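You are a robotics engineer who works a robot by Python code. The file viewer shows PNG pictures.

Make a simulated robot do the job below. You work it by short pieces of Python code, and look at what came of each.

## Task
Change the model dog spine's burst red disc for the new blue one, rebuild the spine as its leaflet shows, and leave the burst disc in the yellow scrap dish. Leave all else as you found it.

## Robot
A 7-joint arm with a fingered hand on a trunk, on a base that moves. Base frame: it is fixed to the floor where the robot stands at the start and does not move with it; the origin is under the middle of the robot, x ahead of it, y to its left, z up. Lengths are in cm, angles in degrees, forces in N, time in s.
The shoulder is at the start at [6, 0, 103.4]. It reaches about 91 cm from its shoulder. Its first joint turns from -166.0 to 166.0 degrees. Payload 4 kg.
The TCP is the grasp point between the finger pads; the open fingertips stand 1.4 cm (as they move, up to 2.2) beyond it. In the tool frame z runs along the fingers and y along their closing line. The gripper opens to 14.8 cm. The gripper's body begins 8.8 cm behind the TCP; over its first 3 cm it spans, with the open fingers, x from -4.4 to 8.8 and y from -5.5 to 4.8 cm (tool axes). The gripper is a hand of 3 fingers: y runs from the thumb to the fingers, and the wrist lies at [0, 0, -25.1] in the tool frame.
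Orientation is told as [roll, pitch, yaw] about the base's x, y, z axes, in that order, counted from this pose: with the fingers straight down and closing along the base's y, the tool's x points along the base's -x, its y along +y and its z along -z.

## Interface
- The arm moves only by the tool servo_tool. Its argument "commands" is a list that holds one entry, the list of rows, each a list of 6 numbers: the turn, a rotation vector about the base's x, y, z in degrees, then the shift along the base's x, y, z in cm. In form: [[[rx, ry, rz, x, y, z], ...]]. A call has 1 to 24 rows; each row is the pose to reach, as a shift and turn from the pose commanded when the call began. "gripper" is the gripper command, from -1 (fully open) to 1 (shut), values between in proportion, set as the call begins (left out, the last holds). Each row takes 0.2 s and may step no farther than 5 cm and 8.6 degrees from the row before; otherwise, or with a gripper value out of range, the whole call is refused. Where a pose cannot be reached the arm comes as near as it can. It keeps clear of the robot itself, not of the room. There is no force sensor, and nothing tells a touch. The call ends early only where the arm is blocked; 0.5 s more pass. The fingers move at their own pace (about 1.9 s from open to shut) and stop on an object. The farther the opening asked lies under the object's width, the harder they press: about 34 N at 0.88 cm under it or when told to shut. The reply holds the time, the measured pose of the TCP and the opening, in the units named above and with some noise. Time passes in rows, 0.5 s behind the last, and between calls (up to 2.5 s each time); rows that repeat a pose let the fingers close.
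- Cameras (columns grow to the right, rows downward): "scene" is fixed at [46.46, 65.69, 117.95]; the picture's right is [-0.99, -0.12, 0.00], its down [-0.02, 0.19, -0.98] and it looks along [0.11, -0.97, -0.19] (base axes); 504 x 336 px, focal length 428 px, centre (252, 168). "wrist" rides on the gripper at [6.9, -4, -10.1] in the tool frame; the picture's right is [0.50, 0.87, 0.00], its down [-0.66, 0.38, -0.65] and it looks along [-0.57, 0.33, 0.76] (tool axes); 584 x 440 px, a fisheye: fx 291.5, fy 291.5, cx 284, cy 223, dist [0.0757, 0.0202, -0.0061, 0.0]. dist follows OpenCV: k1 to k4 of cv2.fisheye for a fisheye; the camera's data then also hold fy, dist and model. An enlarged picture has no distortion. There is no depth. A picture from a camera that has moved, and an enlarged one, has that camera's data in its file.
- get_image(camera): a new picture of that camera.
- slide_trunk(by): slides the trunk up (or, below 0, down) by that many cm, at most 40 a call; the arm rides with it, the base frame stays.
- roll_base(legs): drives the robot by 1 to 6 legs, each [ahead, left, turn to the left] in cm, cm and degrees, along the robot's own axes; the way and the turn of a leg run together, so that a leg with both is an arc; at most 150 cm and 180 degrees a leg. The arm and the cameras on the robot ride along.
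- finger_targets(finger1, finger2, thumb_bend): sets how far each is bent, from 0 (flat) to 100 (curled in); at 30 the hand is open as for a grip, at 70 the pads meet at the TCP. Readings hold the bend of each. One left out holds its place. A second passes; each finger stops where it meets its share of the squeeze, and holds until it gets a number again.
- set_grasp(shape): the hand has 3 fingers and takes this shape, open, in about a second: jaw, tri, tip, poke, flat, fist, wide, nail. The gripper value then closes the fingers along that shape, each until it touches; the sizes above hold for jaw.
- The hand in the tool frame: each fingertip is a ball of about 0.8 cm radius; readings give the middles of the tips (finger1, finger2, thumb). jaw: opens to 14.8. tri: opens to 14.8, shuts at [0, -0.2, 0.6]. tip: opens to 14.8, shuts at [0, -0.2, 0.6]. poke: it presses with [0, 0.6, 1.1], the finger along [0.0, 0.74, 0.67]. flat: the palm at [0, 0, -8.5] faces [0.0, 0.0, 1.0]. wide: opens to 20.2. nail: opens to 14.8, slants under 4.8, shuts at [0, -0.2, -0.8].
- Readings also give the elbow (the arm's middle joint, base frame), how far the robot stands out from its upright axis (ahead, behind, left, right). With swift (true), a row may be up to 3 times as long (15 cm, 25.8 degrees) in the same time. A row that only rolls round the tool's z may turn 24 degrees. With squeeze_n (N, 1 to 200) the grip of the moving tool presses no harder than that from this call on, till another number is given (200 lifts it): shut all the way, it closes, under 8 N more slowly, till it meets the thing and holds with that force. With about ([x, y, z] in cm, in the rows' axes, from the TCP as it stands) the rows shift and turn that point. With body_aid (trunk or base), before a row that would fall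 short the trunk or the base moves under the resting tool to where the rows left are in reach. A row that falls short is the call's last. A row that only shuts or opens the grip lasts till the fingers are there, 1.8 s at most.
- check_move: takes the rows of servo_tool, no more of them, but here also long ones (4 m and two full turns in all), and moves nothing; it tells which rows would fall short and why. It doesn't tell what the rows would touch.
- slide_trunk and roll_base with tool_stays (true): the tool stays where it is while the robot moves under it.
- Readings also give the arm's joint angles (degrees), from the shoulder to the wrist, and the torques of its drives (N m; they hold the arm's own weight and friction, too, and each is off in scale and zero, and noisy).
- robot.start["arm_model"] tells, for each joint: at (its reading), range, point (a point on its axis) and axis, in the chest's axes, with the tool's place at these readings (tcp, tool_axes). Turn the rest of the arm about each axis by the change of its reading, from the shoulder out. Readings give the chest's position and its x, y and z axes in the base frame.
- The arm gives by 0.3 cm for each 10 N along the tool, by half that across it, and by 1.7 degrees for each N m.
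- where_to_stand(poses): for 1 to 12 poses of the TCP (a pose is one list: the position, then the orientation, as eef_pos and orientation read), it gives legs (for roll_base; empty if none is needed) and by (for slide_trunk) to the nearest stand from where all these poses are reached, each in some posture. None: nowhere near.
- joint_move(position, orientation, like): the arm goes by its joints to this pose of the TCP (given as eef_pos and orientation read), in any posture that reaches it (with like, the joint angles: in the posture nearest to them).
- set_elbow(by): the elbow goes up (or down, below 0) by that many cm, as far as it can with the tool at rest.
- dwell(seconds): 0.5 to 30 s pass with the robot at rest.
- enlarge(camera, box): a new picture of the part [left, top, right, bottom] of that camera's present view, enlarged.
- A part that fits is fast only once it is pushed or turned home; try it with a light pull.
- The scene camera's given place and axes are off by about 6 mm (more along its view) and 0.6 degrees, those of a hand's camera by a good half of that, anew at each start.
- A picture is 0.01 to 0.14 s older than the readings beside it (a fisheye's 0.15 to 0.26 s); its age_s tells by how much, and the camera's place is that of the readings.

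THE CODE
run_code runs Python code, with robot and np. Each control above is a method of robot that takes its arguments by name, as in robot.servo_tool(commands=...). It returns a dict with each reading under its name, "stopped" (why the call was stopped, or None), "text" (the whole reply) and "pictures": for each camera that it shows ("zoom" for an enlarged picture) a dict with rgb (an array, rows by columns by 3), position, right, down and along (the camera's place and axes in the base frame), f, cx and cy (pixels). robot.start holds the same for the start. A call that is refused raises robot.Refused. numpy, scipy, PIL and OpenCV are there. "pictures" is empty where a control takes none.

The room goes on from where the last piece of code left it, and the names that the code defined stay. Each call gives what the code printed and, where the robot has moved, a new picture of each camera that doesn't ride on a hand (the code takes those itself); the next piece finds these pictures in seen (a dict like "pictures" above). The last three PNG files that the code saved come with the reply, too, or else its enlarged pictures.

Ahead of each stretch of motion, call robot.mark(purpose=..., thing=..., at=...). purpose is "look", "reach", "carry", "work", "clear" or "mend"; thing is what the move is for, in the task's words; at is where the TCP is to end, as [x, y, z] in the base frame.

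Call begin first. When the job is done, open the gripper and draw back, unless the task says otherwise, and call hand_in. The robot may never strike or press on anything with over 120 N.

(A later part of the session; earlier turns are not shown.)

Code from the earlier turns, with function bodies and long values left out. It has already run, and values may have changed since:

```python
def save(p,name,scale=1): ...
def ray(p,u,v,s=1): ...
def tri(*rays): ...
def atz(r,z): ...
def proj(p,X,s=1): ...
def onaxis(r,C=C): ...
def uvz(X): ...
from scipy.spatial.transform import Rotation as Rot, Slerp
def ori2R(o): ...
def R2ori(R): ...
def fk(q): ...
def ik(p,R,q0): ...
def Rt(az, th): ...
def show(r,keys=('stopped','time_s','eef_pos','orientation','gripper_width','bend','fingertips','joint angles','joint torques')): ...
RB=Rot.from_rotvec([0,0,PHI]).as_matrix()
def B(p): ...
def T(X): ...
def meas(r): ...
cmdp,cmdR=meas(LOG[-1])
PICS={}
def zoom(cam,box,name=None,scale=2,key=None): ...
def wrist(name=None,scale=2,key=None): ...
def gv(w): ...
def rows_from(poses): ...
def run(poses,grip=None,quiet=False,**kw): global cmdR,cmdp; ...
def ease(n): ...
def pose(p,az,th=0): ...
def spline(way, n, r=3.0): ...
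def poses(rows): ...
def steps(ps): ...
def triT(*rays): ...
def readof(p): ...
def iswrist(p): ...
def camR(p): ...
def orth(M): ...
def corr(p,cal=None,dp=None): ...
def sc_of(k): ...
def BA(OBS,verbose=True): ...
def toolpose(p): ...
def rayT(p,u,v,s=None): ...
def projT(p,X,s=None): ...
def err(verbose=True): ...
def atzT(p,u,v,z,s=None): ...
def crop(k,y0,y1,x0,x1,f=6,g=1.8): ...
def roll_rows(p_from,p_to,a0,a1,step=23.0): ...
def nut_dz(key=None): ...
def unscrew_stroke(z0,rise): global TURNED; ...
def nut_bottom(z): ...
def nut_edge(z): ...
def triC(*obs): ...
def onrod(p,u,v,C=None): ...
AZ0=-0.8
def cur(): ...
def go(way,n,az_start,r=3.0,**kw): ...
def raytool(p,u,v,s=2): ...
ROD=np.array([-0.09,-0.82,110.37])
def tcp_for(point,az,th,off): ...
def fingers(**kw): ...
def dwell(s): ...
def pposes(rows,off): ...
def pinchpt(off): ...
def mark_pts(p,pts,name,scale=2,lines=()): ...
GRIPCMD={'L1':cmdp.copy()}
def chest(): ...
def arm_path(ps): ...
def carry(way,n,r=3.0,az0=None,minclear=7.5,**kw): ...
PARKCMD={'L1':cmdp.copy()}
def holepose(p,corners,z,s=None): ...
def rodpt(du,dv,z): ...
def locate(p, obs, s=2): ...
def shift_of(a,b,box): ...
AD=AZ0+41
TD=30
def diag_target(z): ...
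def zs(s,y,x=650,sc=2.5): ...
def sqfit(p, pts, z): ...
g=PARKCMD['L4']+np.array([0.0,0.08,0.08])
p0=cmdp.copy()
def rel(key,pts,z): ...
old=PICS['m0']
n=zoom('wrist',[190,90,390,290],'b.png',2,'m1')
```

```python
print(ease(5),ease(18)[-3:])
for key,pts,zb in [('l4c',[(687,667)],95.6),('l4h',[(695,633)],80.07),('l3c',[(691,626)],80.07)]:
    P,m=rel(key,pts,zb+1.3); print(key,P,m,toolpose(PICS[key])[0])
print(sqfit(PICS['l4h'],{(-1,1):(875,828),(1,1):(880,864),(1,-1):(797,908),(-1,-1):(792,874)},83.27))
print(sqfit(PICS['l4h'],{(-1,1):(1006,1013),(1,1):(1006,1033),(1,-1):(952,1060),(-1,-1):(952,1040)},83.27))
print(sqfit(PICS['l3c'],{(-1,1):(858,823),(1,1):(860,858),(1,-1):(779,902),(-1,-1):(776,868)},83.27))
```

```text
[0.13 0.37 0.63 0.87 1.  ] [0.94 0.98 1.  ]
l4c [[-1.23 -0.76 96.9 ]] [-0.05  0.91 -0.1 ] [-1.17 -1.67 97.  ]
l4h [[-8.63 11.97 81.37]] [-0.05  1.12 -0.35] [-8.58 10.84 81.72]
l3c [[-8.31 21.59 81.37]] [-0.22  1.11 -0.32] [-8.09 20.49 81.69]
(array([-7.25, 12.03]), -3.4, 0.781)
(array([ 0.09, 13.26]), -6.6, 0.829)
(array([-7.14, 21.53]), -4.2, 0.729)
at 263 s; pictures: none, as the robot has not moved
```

```python
def ease2(n):
    t=np.arange(1,n+1)/n; return 0.5-0.5*np.cos(np.pi*t) if n<3 else (lambda x:x*x*x*(10-15*x+6*x*x))(t*0.93+0.07)
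print(ease2(6))
p0=cmdp.copy(); g=np.array([-8.53,11.24,81.24])
r=run([pose(np.r_[p0[:2]+(g-p0)[:2]*min(1,2*s),p0[2]+(g-p0)[2]*s],AD,TD) for s in ease2(6)])
err()
zoom('wrist',[190,90,390,290],'a.png',2,'m2')
```

```text
[0.08 0.28 0.57 0.82 0.97 1.  ]
stopped None t 264.3 tcp [-8.55 11.07 81.37] err [-0.02 -0.17  0.13] rot err [-0.01 -0.14 -0.1 ] w 11.62
   bend [56.0, 56.0, 0.0] tips [[3.01, 1.74, 0.61], [-2.98, 1.69, 0.64], [-0.02, -10.96, -1.38]] q [41.5, 34.4, 49.2, 137.3, 48.8, -7.1, -93.2] tau [0.63, -10.66, 3.33, -3.01, -0.02, 0.07, -0.02] chest z 103.4
true tcp [-8.47 11.   81.49] minus cmd [ 0.06 -0.24  0.25] rot [-0.08 -0.02 -0.02]
at 264 s; pictures: scene, a.png
```

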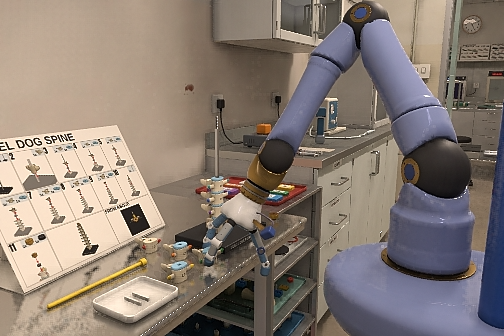

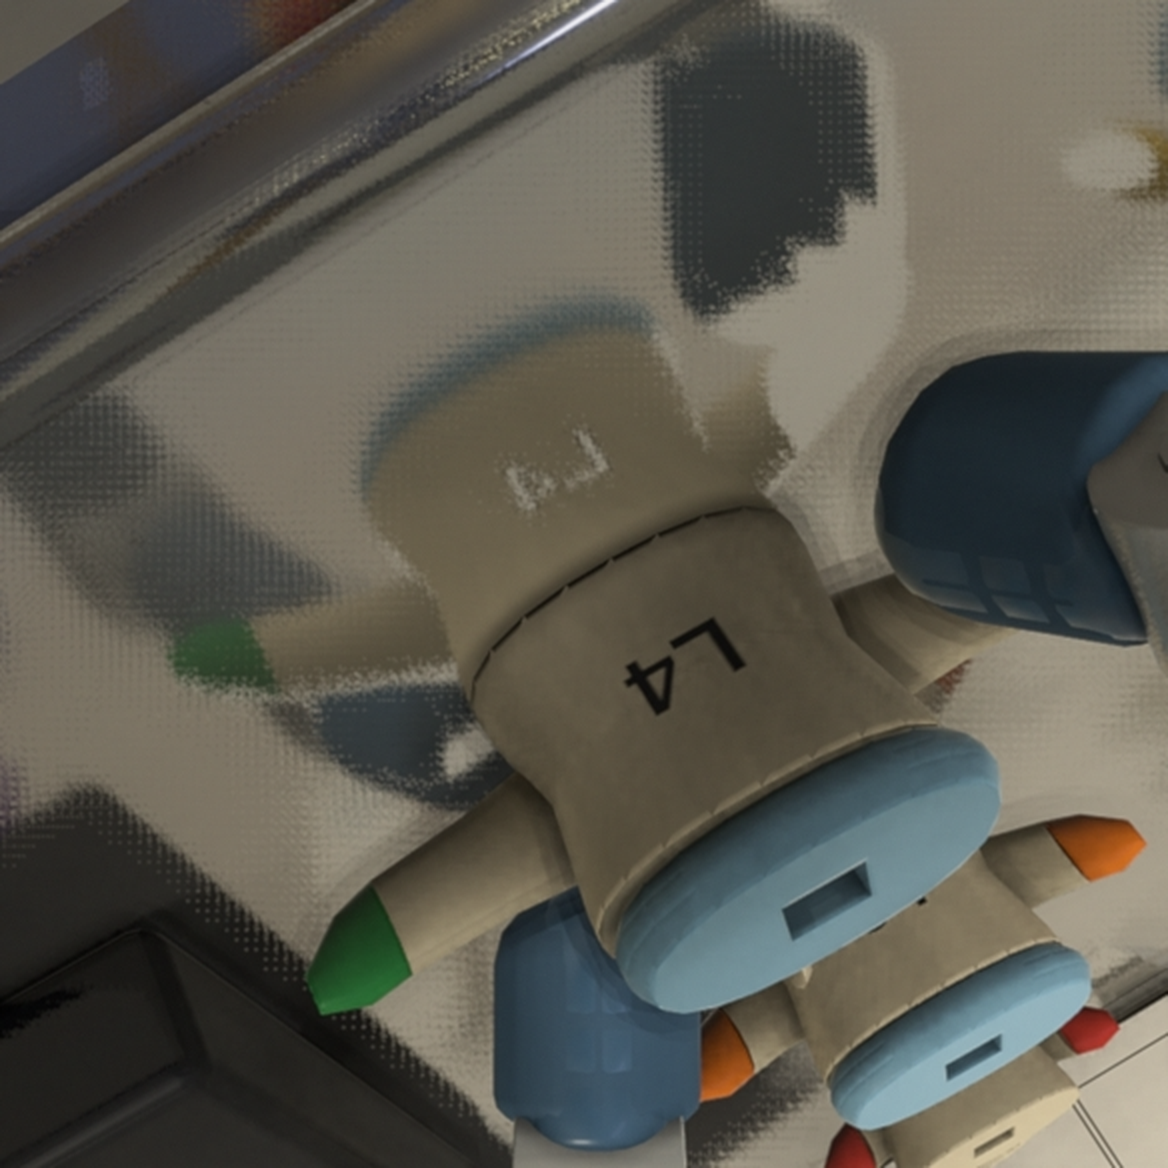

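```python
ease_old=ease
def ease(n):
    if n<4: return ease_old(n)
    t=(np.arange(n)+0.5)/n; a=min(0.3,max(0.2,2.2/n)); b=min(0.45,max(0.28,3.5/n))
    v=np.sin(np.pi/2*np.minimum(1,t/a))*np.sin(np.pi/2*np.minimum(1,(1-t)/b))**2
    return np.cumsum(v)/v.sum()
print(np.diff(np.r_[0,ease(24)])*55, np.diff(np.r_[0,ease(6)]))
fingers(finger1=72,finger2=72)
zoom('wrist',[190,90,390,290],'a.png',2,'m3')
robot.mark(purpose='carry',thing='vertebra L4 with its disc',at=B(GRIPCMD['L4d']+[0,0,0.3]).tolist())
p0=cmdp.copy()
r=carry([[p0[0],p0[1],97,AD,TD],[-7,8.5,115.3,AD,TD],[-1.18,-1.56,115.0,AD,TD],[-1.18,-1.56,112.4,AD,TD]],24,r=[5,6,2],minclear=4)
err()
zoom('wrist',[190,90,390,290],'b.png',2,'m4')
zoom('scene',[190,88,242,123],'c.png',2.5,'m4s')
```

```text
[0.47 1.37 2.12 2.65 2.89 2.91 2.91 2.91 2.91 2.91 2.91 2.91 2.91 2.91 2.91 2.91 2.91 2.9  2.68 2.19 1.55 0.89 0.34 0.04] [0.1  0.24 0.25 0.24 0.15 0.02]
t 265.6 bend [60.0, 59.0, 0.0] tips [[2.07, 1.23, 0.87], [-2.32, 1.15, 0.89], [-0.02, -10.96, -1.38]] stopped None
steps (np.float64(2.44), np.float64(0.0)) clear 11.4 q end [ 40.   7.  26.  94.  24.  64. -63.] every row is in reach
stopped None t 270.7 tcp [ -1.18  -1.55 112.59] err [0.   0.01 0.19] rot err [-0.14  0.01 -0.1 ] w 10.92
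   bend [61.0, 60.0, 0.0] tips [[2.15, 0.99, 0.9], [-2.21, 1.03, 0.96], [-0.02, -10.96, -1.38]] q [33.7, 6.8, 18.8, 93.7, 24.7, 64.2, -63.6] tau [0.05, -9.28, 0.68, -6.76, 0.41, -0.32, -0.02] chest z 103.4
true tcp [ -1.16  -1.65 112.61] minus cmd [ 0.02 -0.09  0.21] rot [-0.08 -0.06  0.  ]
at 271 s; pictures: scene, a.png, b.png, c.png
```

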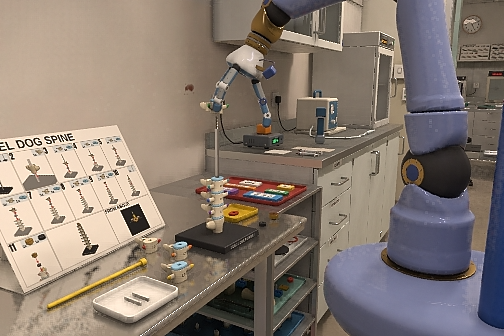

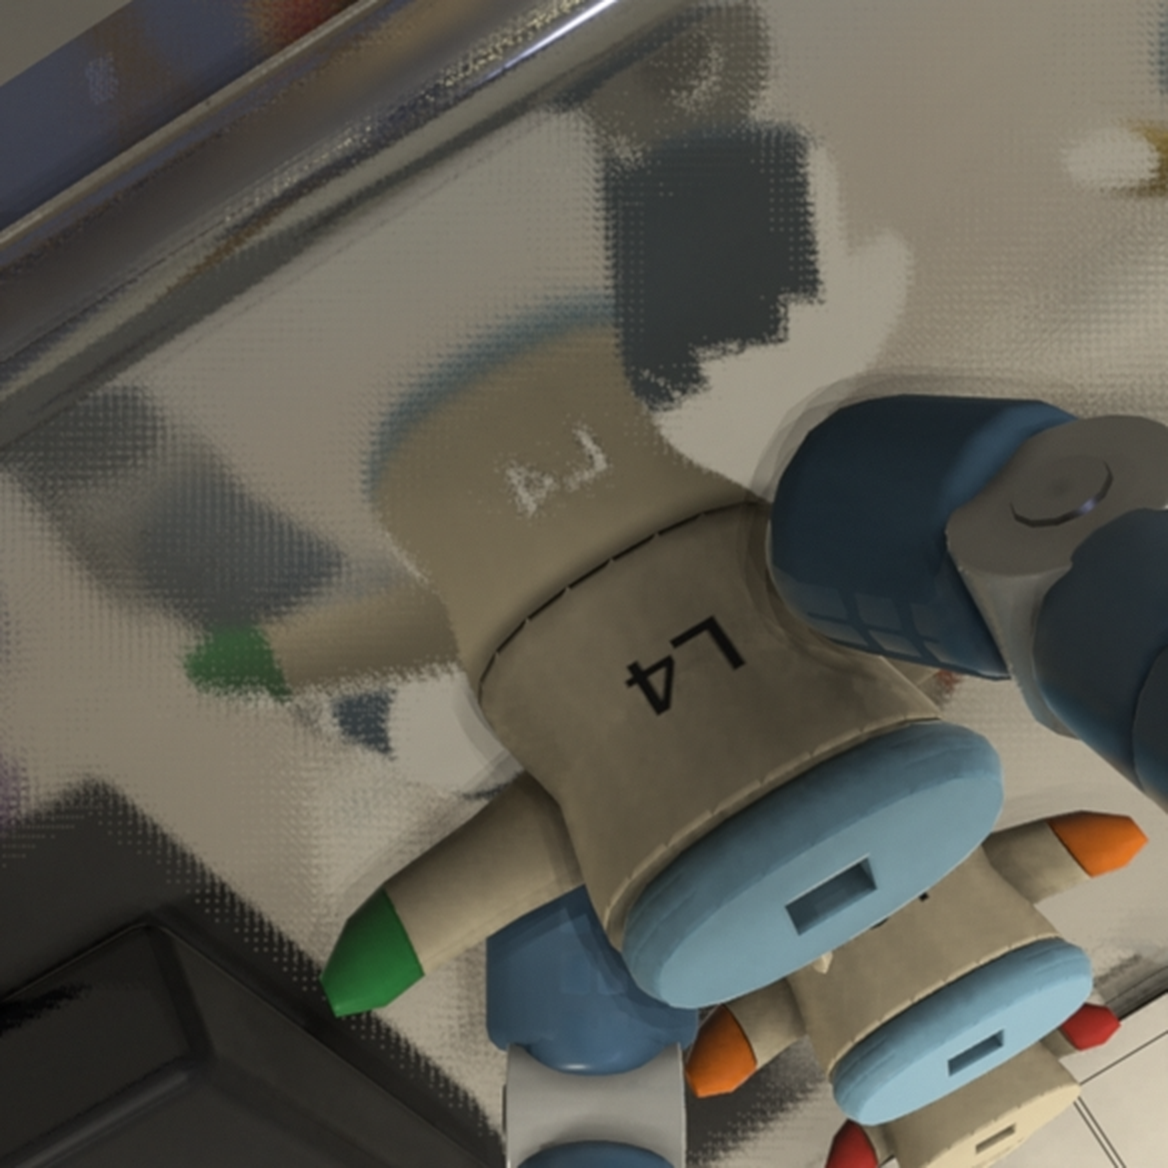

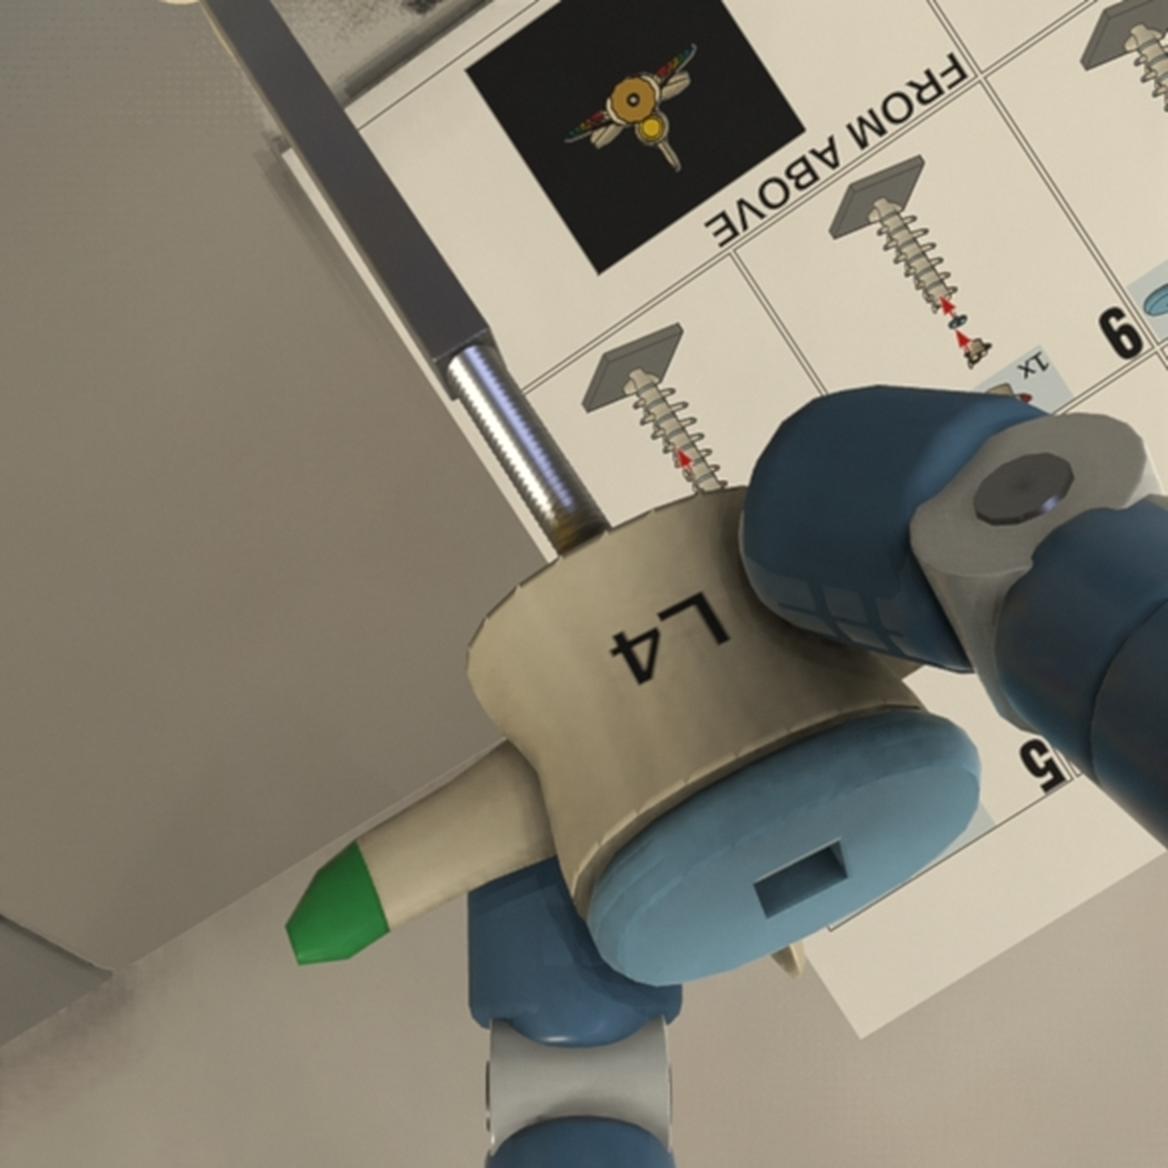

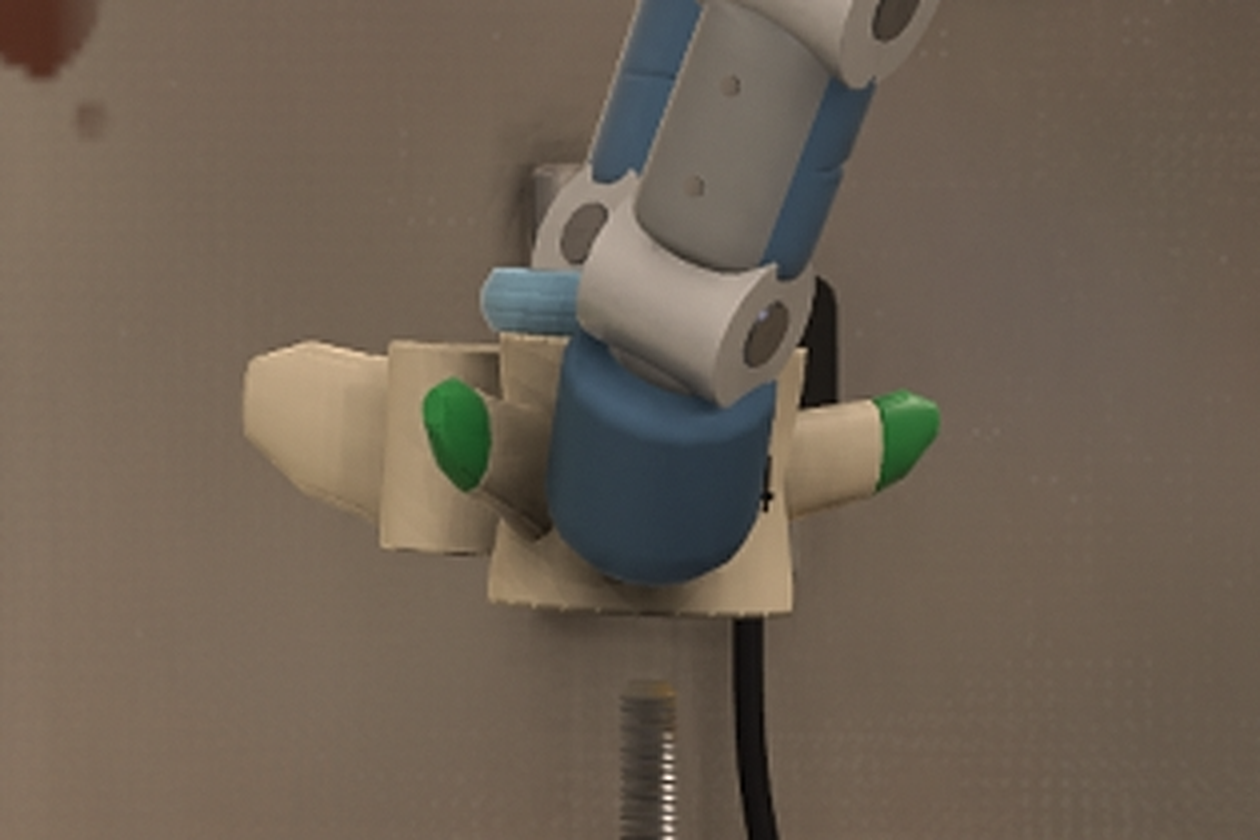

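```python
from scipy.optimize import least_squares
def rim(pose6,z,a=1.7,b=1.15,n=360):
    t=np.linspace(0,2*np.pi,n); P=np.c_[b*np.cos(t),a*np.sin(t),np.full(n,z)]
    return pose6[:3]+P@Rot.from_rotvec(np.radians(pose6[3:6])).as_matrix().T
def projN(p,P,s=None):
    if s is None: s=2 if iswrist(p) else 2.5
    q=corr(p); X=np.array([B(x) for x in P])-np.array(q['position'])
    z=X@np.array(q['along']); u=(X@np.array(q['right']))/z*q['f']+q['cx']; v=(X@np.array(q['down']))/z*q['f']+q['cy']
    return np.c_[u,v]*s
p=PICS['m4']; print(projT(p,[0,0,110]),projN(p,[[0,0,110]]))
zoom('wrist',[245,130,365,250],'b.png',2,'m5')
```

```text
[652.5  502.53] [[652.   502.03]]
at 271 s; pictures: b.png
```

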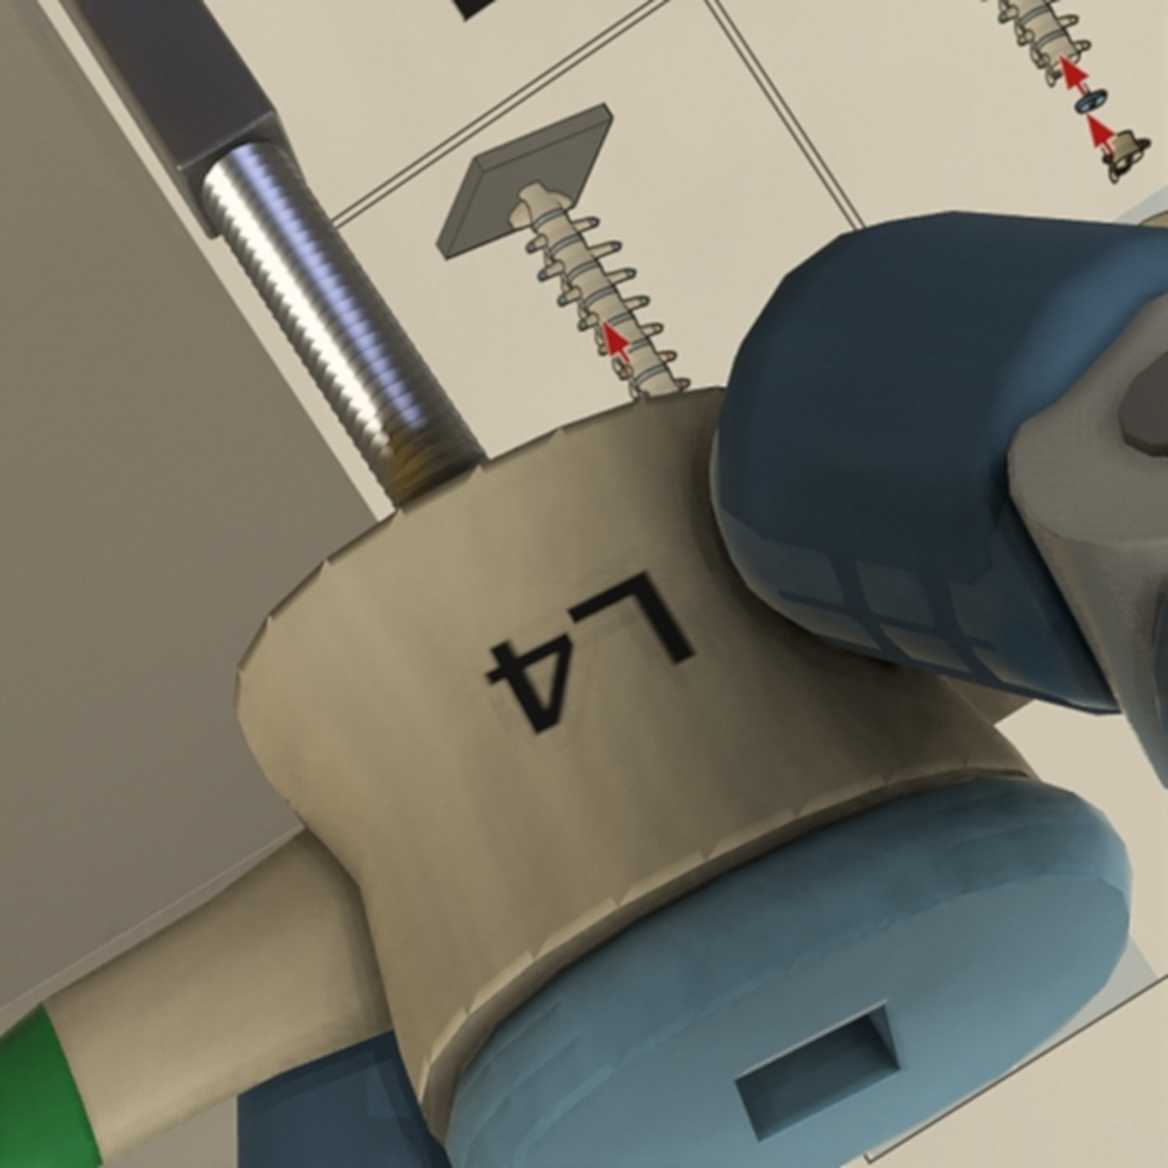

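```python
def projN(p,P,s=None,dc=np.zeros(3)):
    if s is None: s=2 if iswrist(p) else 2.5
    q=corr(p); o=T(np.array(q['position']))+dc; M=RB.T@np.c_[q['right'],q['down'],q['along']]
    C=(np.atleast_2d(P)-o)@M
    return (np.c_[C[:,0]/C[:,2]*q['f']+q['cx'],C[:,1]/C[:,2]*q['f']+q['cy']]+0.5)*s-0.5
def vpt(x,P): return x[:3]+np.atleast_2d(P)@Rot.from_rotvec(np.radians(x[3:6])).as_matrix().T
def vfit(wk,sk,bot,top,sh,sc,thr=None,ab=None,z0=111,H=2.6,hole=None):
    p=PICS[wk]; s=PICS[sk]; tt=np.linspace(0,2*np.pi,181)
    def res(x):
        a,b=x[6:8]; dc=x[8:11]; R=[]
        for z,V in ((0,bot),(H,top)):
            for t,uv in V.items():
                R+=list((projN(p,vpt(x,[b*np.cos(np.radians(t)),a*np.sin(np.radians(t)),z]),dc=dc)[0]-uv)/3)
        for (su,sv),uv in sh.items(): R+=list((projN(p,rodpt(su*0.328,sv*0.328,107.44),dc=dc)[0]-uv)/2)
        if thr is not None:
            A,Bq=projN(p,np.array([rodpt(0,0,107.44),rodpt(0,0,110.37)]),dc=dc); d=(Bq-A)/np.linalg.norm(Bq-A); w=np.array(thr)-A; R.append((w[0]*d[1]-w[1]*d[0])/2)
        off=np.array(sc['tip'])-projN(s,rodpt(0,0,110.37))[0]
        for z,k in ((0,'bot'),(H,'top')):
            Q=projN(s,vpt(x,np.c_[b*np.cos(tt),a*np.sin(tt),np.full(len(tt),z)]))+off
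            l,r_=sc[k][:2]
            if l is not None: R.append((Q[:,0].min()-l)/1.5)
            if r_ is not None: R.append((Q[:,0].max()-r_)/1.5)
            if len(sc[k])>2: R.append((Q[:,1].max()-sc[k][2])/2)
        R+=list(dc/0.12); R+=[(a-1.7)/0.05,(b-1.15)/0.05] if ab is None else [(a-ab[0])/0.01,(b-ab[1])/0.01]
        return np.array(R)
    f=least_squares(res,np.r_[ROD[:2],z0,0,0,AZ0,1.7,1.15,0,0,0]); x=f.x; sd=np.sqrt(np.diag(np.linalg.inv(f.jac.T@f.jac)))
    print('bottom hole - rod',x[:2]-ROD[:2],'z',round(x[2],2),'rot(u,v,z)',x[3:6],'ab',x[6:8],'dc',x[8:],'rms',np.sqrt(np.mean(f.fun**2)).round(2),'sd',sd[:6])
    print('top hole - rod',vpt(x,[0,0,H])[0,:2]-ROD[:2])
    if hole is not None:
        Rm=Rot.from_rotvec(np.radians(x[3:6])).as_matrix(); L=[]
        for uv in hole:
            o,d=rayT(p,*uv); o=Rm.T@(o+x[8:]-x[:3]); d=Rm.T@d; L.append(o+d*(H+0.6-o[2])/d[2])
        L=np.array(L); c=L.mean(0); D=L-c
        print('disc hole in vertebra frame',c[:2],'yaw',np.degrees(np.angle(np.sum(np.exp(4j*(np.arctan2(D[:,1],D[:,0])-np.pi/4)))))/4,'side',np.linalg.norm(D,axis=1).mean()*2**.5)
    return x
x=vfit('m5','m4s',{150:(642,397),165:(560,431),180:(480,467),195:(398,510),210:(327,563),225:(270,618),240:(238,668)},
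 {135:(965,771),150:(886,781),165:(795,812),180:(704,852),195:(615,897),210:(530,951),225:(468,1005)},
 {(-1,1):(275,111),(-1,-1):(177,167),(1,-1):(211,238)},dict(tip=(648,680),bot=(489,792,614),top=(501,806)),thr=(440,485),hole=[(887,1002),(902,1068),(759,1142),(735,1080)])
```

```text
bottom hole - rod [0.06 0.03] z 111.11 rot(u,v,z) [ 2.89 -2.45 -2.78] ab [1.8  1.23] dc [-0.13 -0.06  0.18] rms 0.95 sd [0.01 0.01 0.01 0.16 0.3  0.44]
top hole - rod [-0.06 -0.1 ]
disc hole in vertebra frame [0.19 0.13] yaw 2.1734709578654554 side 0.7866803549293637
at 271 s; pictures: none, as the robot has not moved
```

```python
def ctl(point,key):
    tp,tR=toolpose(PICS[key]); return tR.T@(np.array(point)-tp)
def mv(off,rows,**kw):
    pc=pinchpt(off); return run(pposes([[pc[0]+a,pc[1]+b,pc[2]+c,az,th] for a,b,c,az,th in rows],off),**kw)
OFFV=ctl(x[:3]-x[8:],'m5'); print(OFFV)
r=mv(OFFV,[[-0.02,0,-0.2,41.0,30],[-0.04,0,-0.45,41.9,30],[-0.05,0,-0.55,42.2,30],[-0.05,0,-0.56,42.2,30]])
err()
zoom('wrist',[245,130,365,250],'b.png',2,'m6')
zoom('scene',[190,88,242,123],'c.png',2.5,'m6s')
```

```text
[-0.06  0.46  2.21]
stopped None t 271.6 tcp [ -1.31  -1.42 112.  ] err [-0.11  0.18  0.16] rot err [-0.07  0.07 -0.3 ] w 10.92
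   bend [61.0, 60.0, 0.0] tips [[2.15, 0.99, 0.9], [-2.21, 1.03, 0.96], [-0.02, -10.96, -1.38]] q [33.9, 7.4, 18.8, 94.0, 25.2, 64.3, -65.9] tau [0.63, -10.14, 0.53, -6.78, 0.53, -0.3, -0.04] chest z 103.4
true tcp [ -1.3   -1.75 112.12] minus cmd [-0.11 -0.15  0.28] rot [-0.1  -0.03 -0.22]
at 272 s; pictures: scene, b.png, c.png
```

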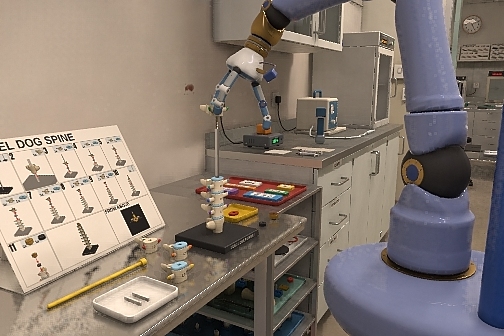

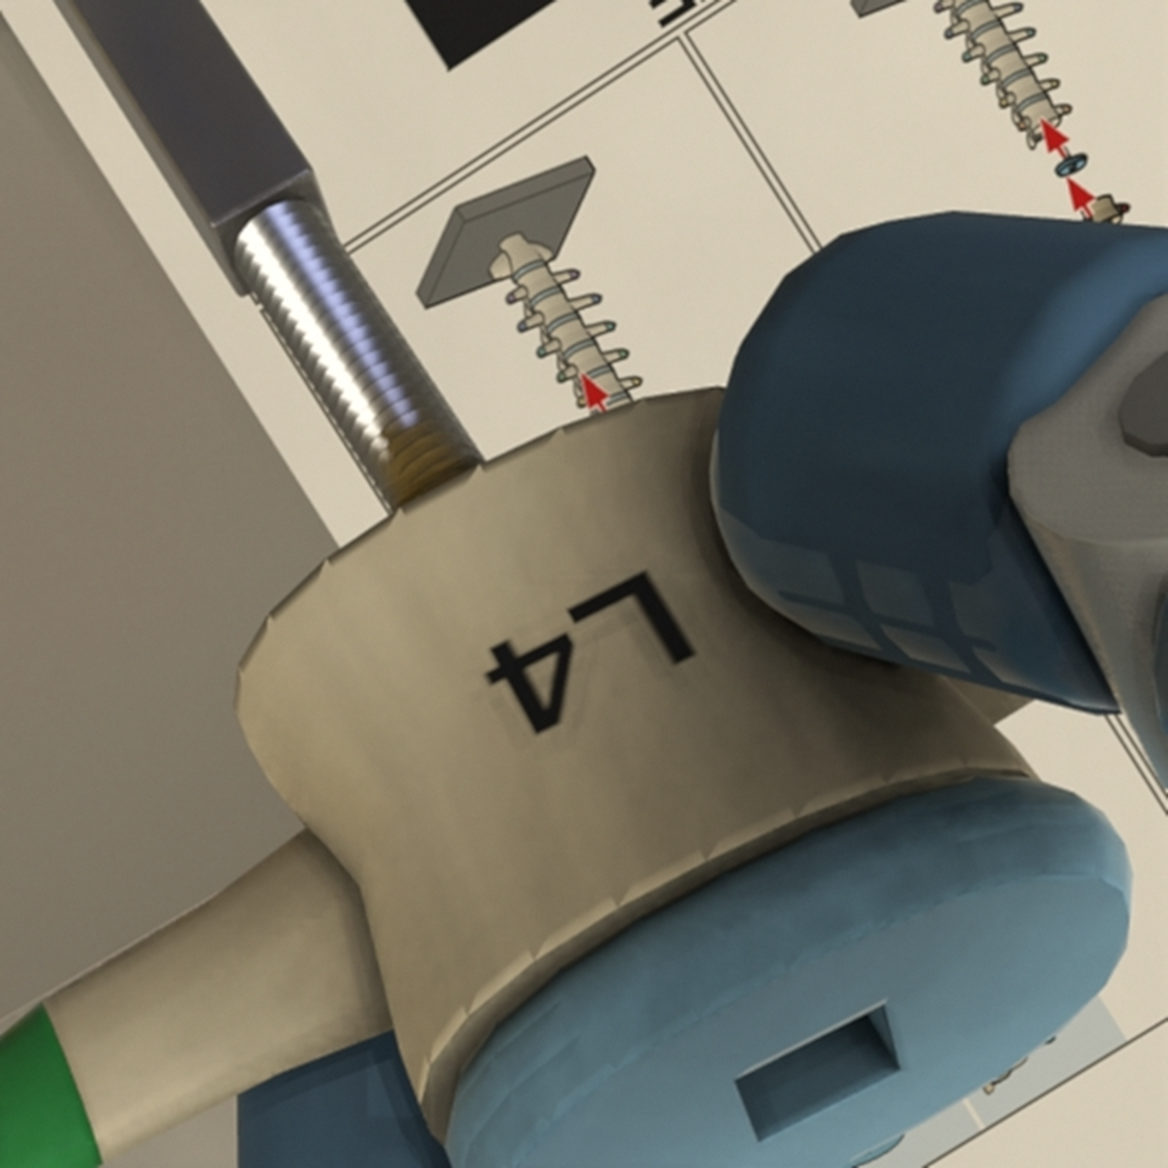

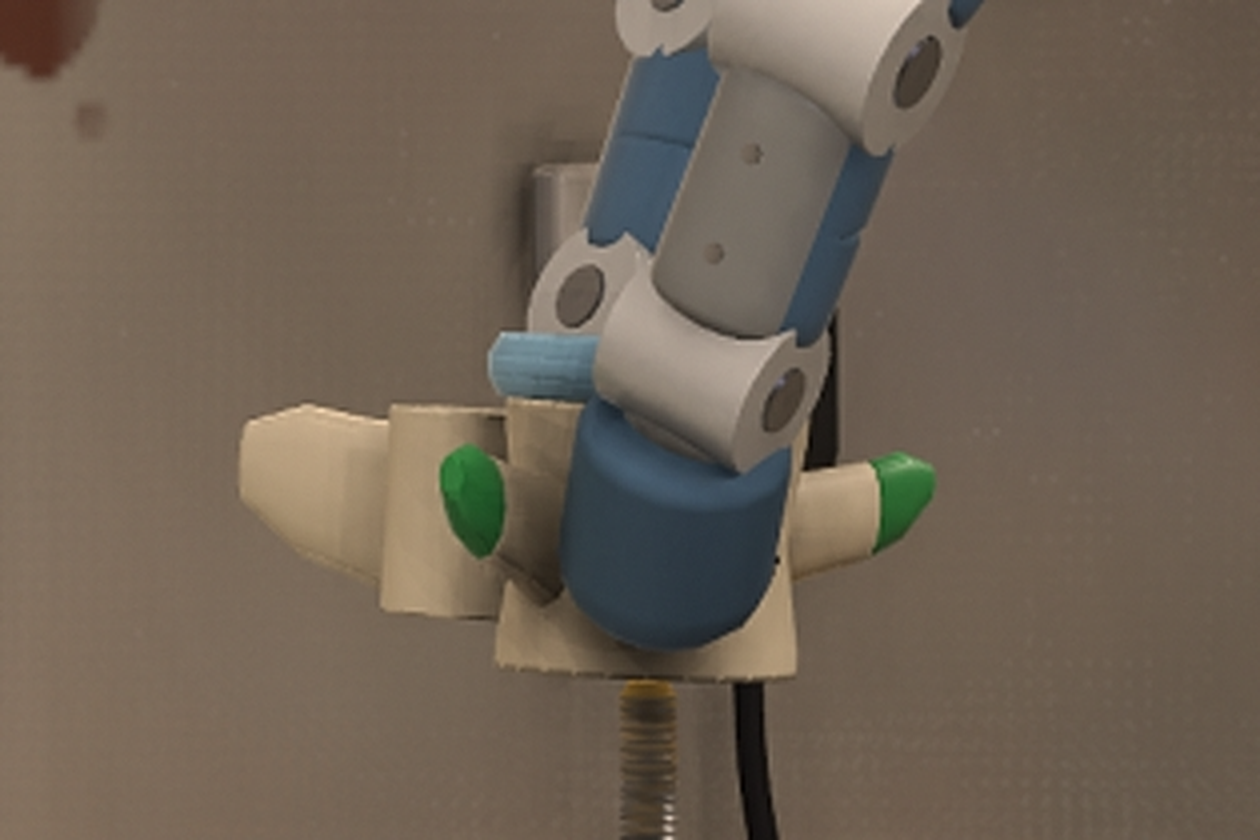

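```python
r=mv(OFFV,[[0,-0.03,dz,42.2,30] for dz in (-0.15,-0.35,-0.7,-1.2,-1.8,-2.3,-2.6,-2.78,-2.88,-2.9)])
err()
zoom('wrist',[245,130,385,270],'b.png',2,'m7')
zoom('scene',[190,98,242,133],'c.png',2.5,'m7s')
```

```text
stopped None t 273.7 tcp [ -1.13  -1.61 109.14] err [0.07 0.02 0.2 ] rot err [-0.07  0.07 -0.3 ] w 10.92
   bend [61.0, 60.0, 0.0] tips [[2.15, 0.99, 0.9], [-2.21, 1.03, 0.96], [-0.02, -10.96, -1.38]] q [33.8, 8.3, 18.8, 98.0, 26.0, 59.9, -68.2] tau [0.41, -9.88, 0.67, -6.79, 0.49, -0.27, -0.02] chest z 103.4
true tcp [ -1.1   -1.82 109.31] minus cmd [ 0.1  -0.19  0.37] rot [-0.21  0.01 -0.3 ]
at 274 s; pictures: scene, b.png, c.png
```

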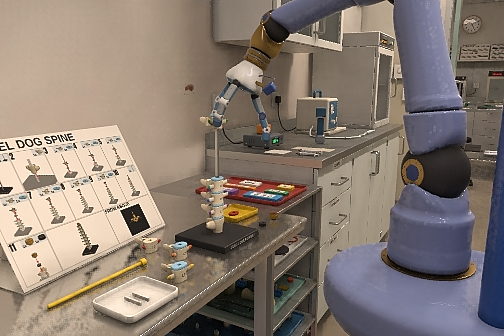

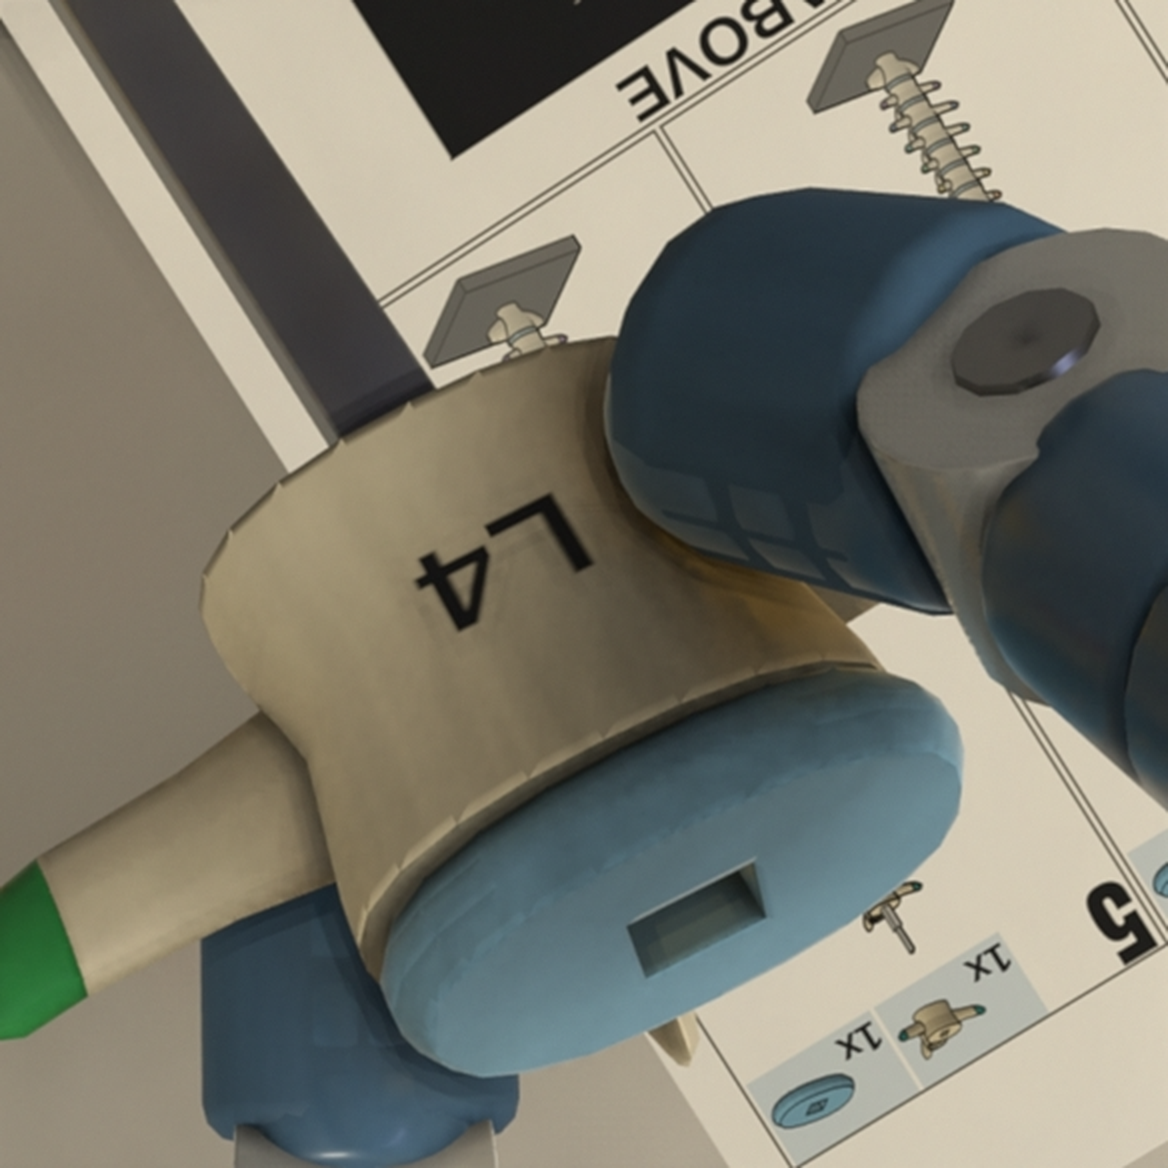

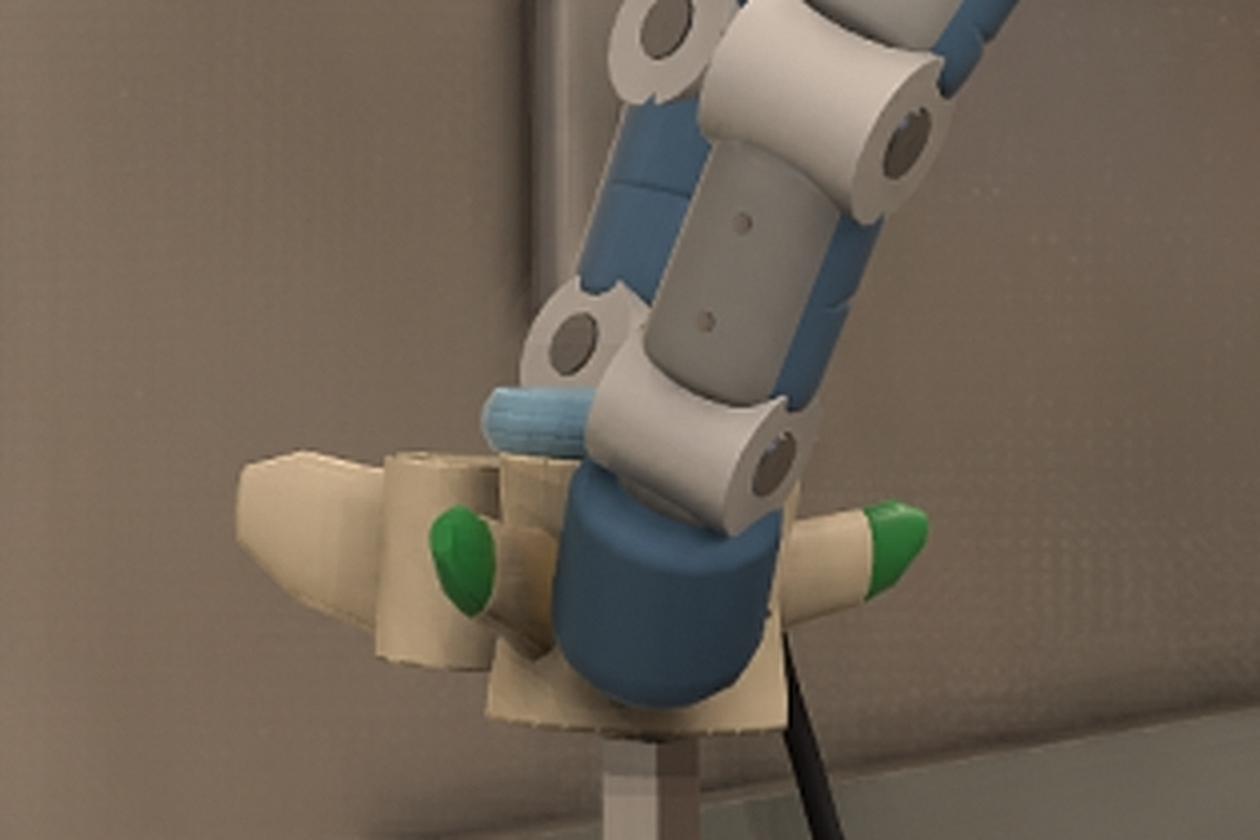

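```python
r=mv(OFFV,[[-0.08,0,0.0,42.2,29.7],[-0.12,0,-0.06,42.2,29.3],[-0.12,0,-0.2,42.2,29],[-0.12,0,-0.45,42.2,28.7],[-0.12,0,-0.7,42.2,28.5],[-0.12,0,-0.85,42.2,28.5],[-0.12,0,-0.88,42.2,28.5]])
err()
zoom('wrist',[245,130,385,270],'b.png',2,'m8')
zoom('scene',[190,102,242,137],'c.png',2.5,'m8s')
```

```text
stopped None t 275.2 tcp [ -1.25  -1.64 108.27] err [ 0.04 -0.04  0.17] rot err [ 0.14 -0.01  0.1 ] w 10.91
   bend [61.0, 60.0, 0.0] tips [[2.15, 0.99, 0.9], [-2.21, 1.03, 0.96], [-0.02, -10.96, -1.38]] q [33.3, 8.9, 18.8, 98.3, 24.7, 59.6, -67.8] tau [0.3, -10.01, 0.87, -6.69, 0.5, -0.17, -0.04] chest z 103.4
true tcp [ -1.25  -1.77 108.25] minus cmd [ 0.03 -0.16  0.15] rot [ 0.18 -0.09  0.05]
at 275 s; pictures: scene, b.png, c.png
```

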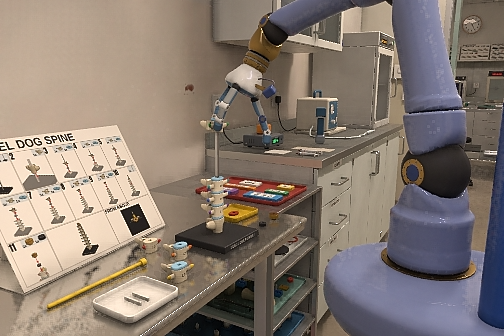

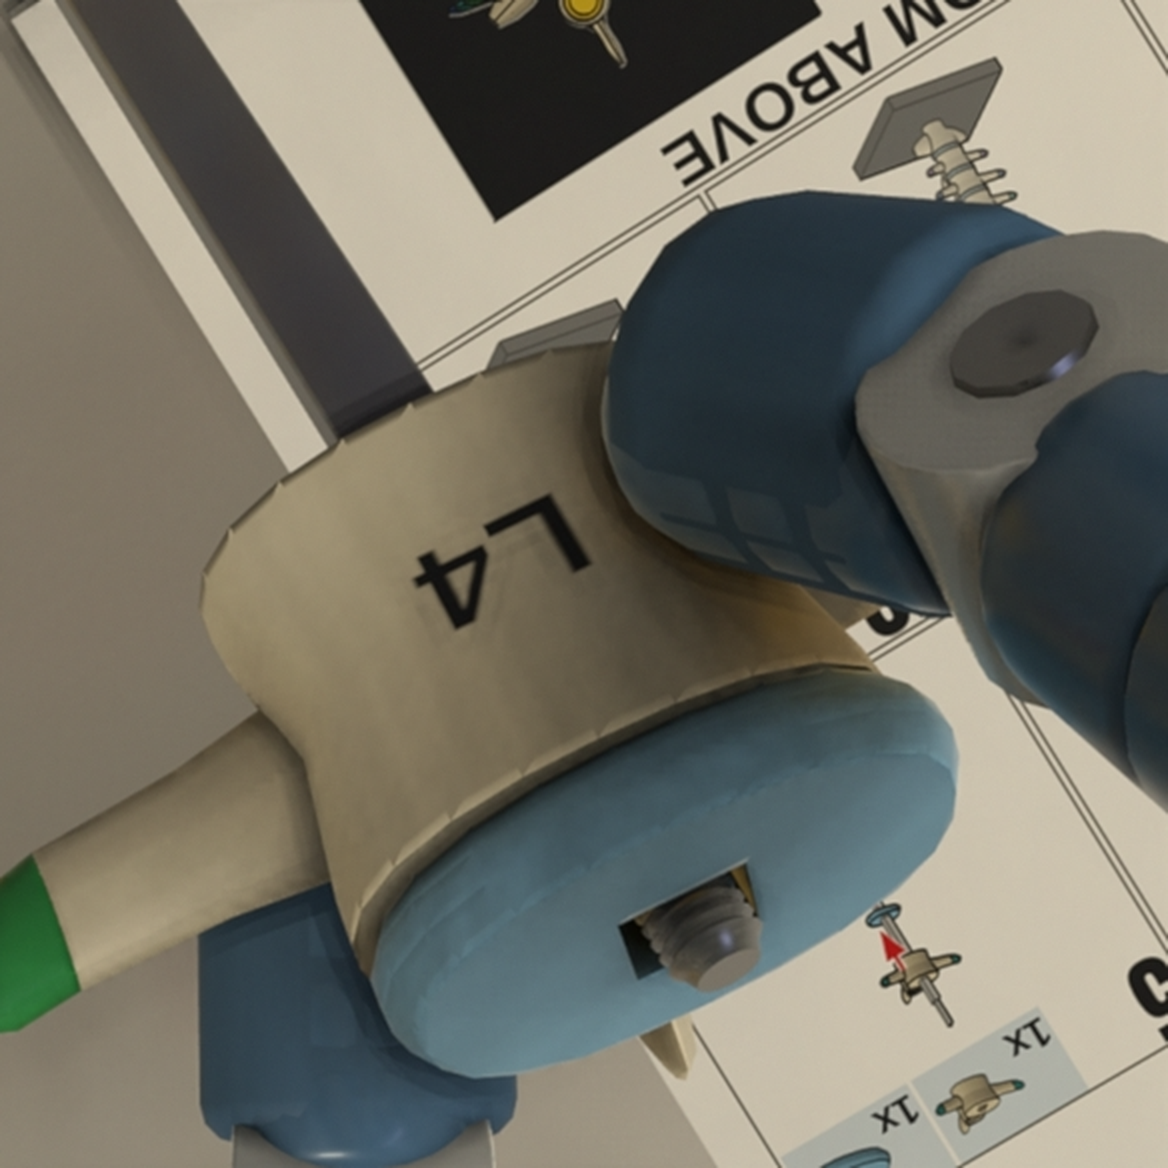

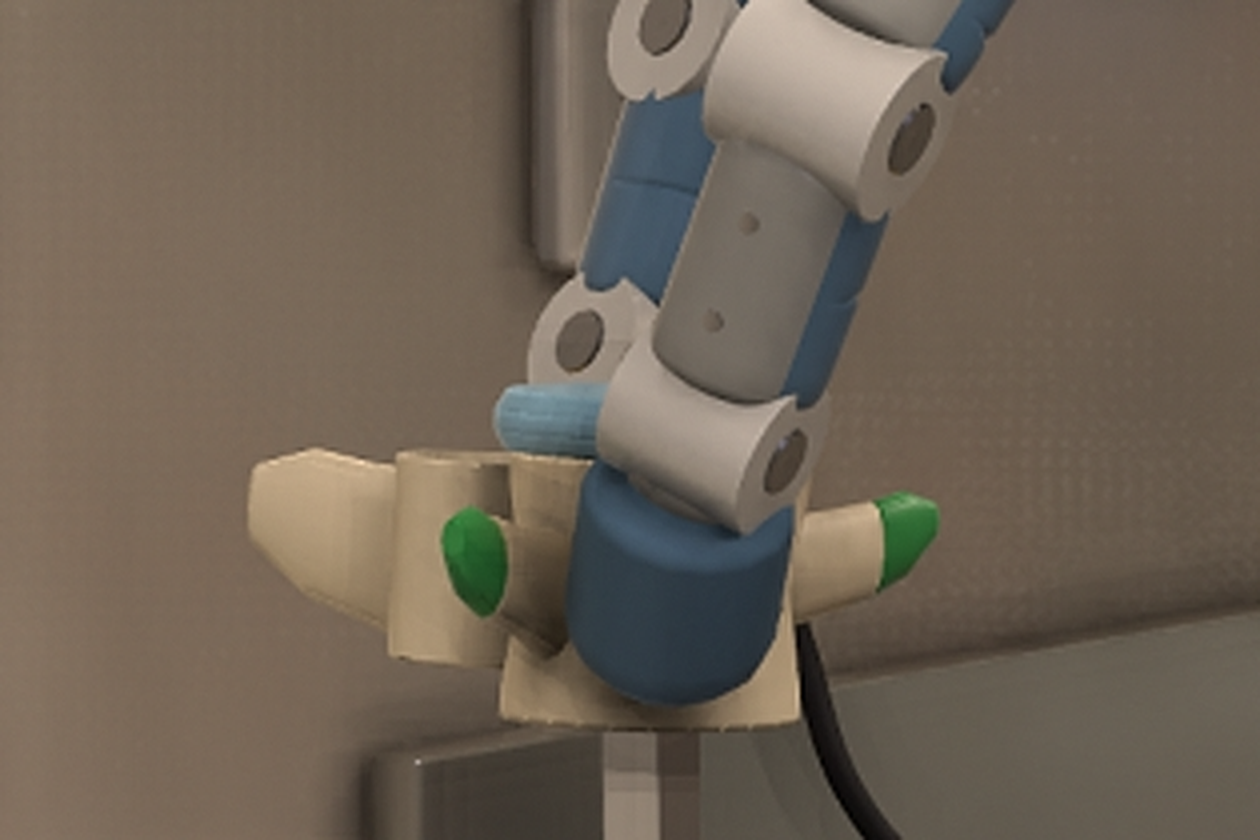

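```python
r=mv(OFFV,[[0,0.02*s,-3.0*s,42.2,28.5] for s in ease(8)])
err()
zoom('wrist',[245,130,385,270],'b.png',2,'m9')
zoom('scene',[190,108,242,143],'c.png',2.5,'m9s')
```

```text
stopped None t 276.9 tcp [ -1.37  -1.58 105.39] err [-0.09  0.01  0.29] rot err [ 0.14 -0.01  0.1 ] w 10.82
   bend [61.0, 60.0, 0.0] tips [[1.99, 0.98, 0.88], [-2.21, 1.03, 0.96], [-0.02, -10.96, -1.38]] q [33.3, 9.9, 18.8, 102.4, 25.7, 55.0, -70.2] tau [-0.53, -9.5, 1.42, -5.93, 0.59, 0.18, -0.07] chest z 103.4
true tcp [ -1.28  -1.8  105.41] minus cmd [ 0.   -0.22  0.31] rot [ 0.28 -0.02  0.08]
at 277 s; pictures: scene, b.png, c.png
```

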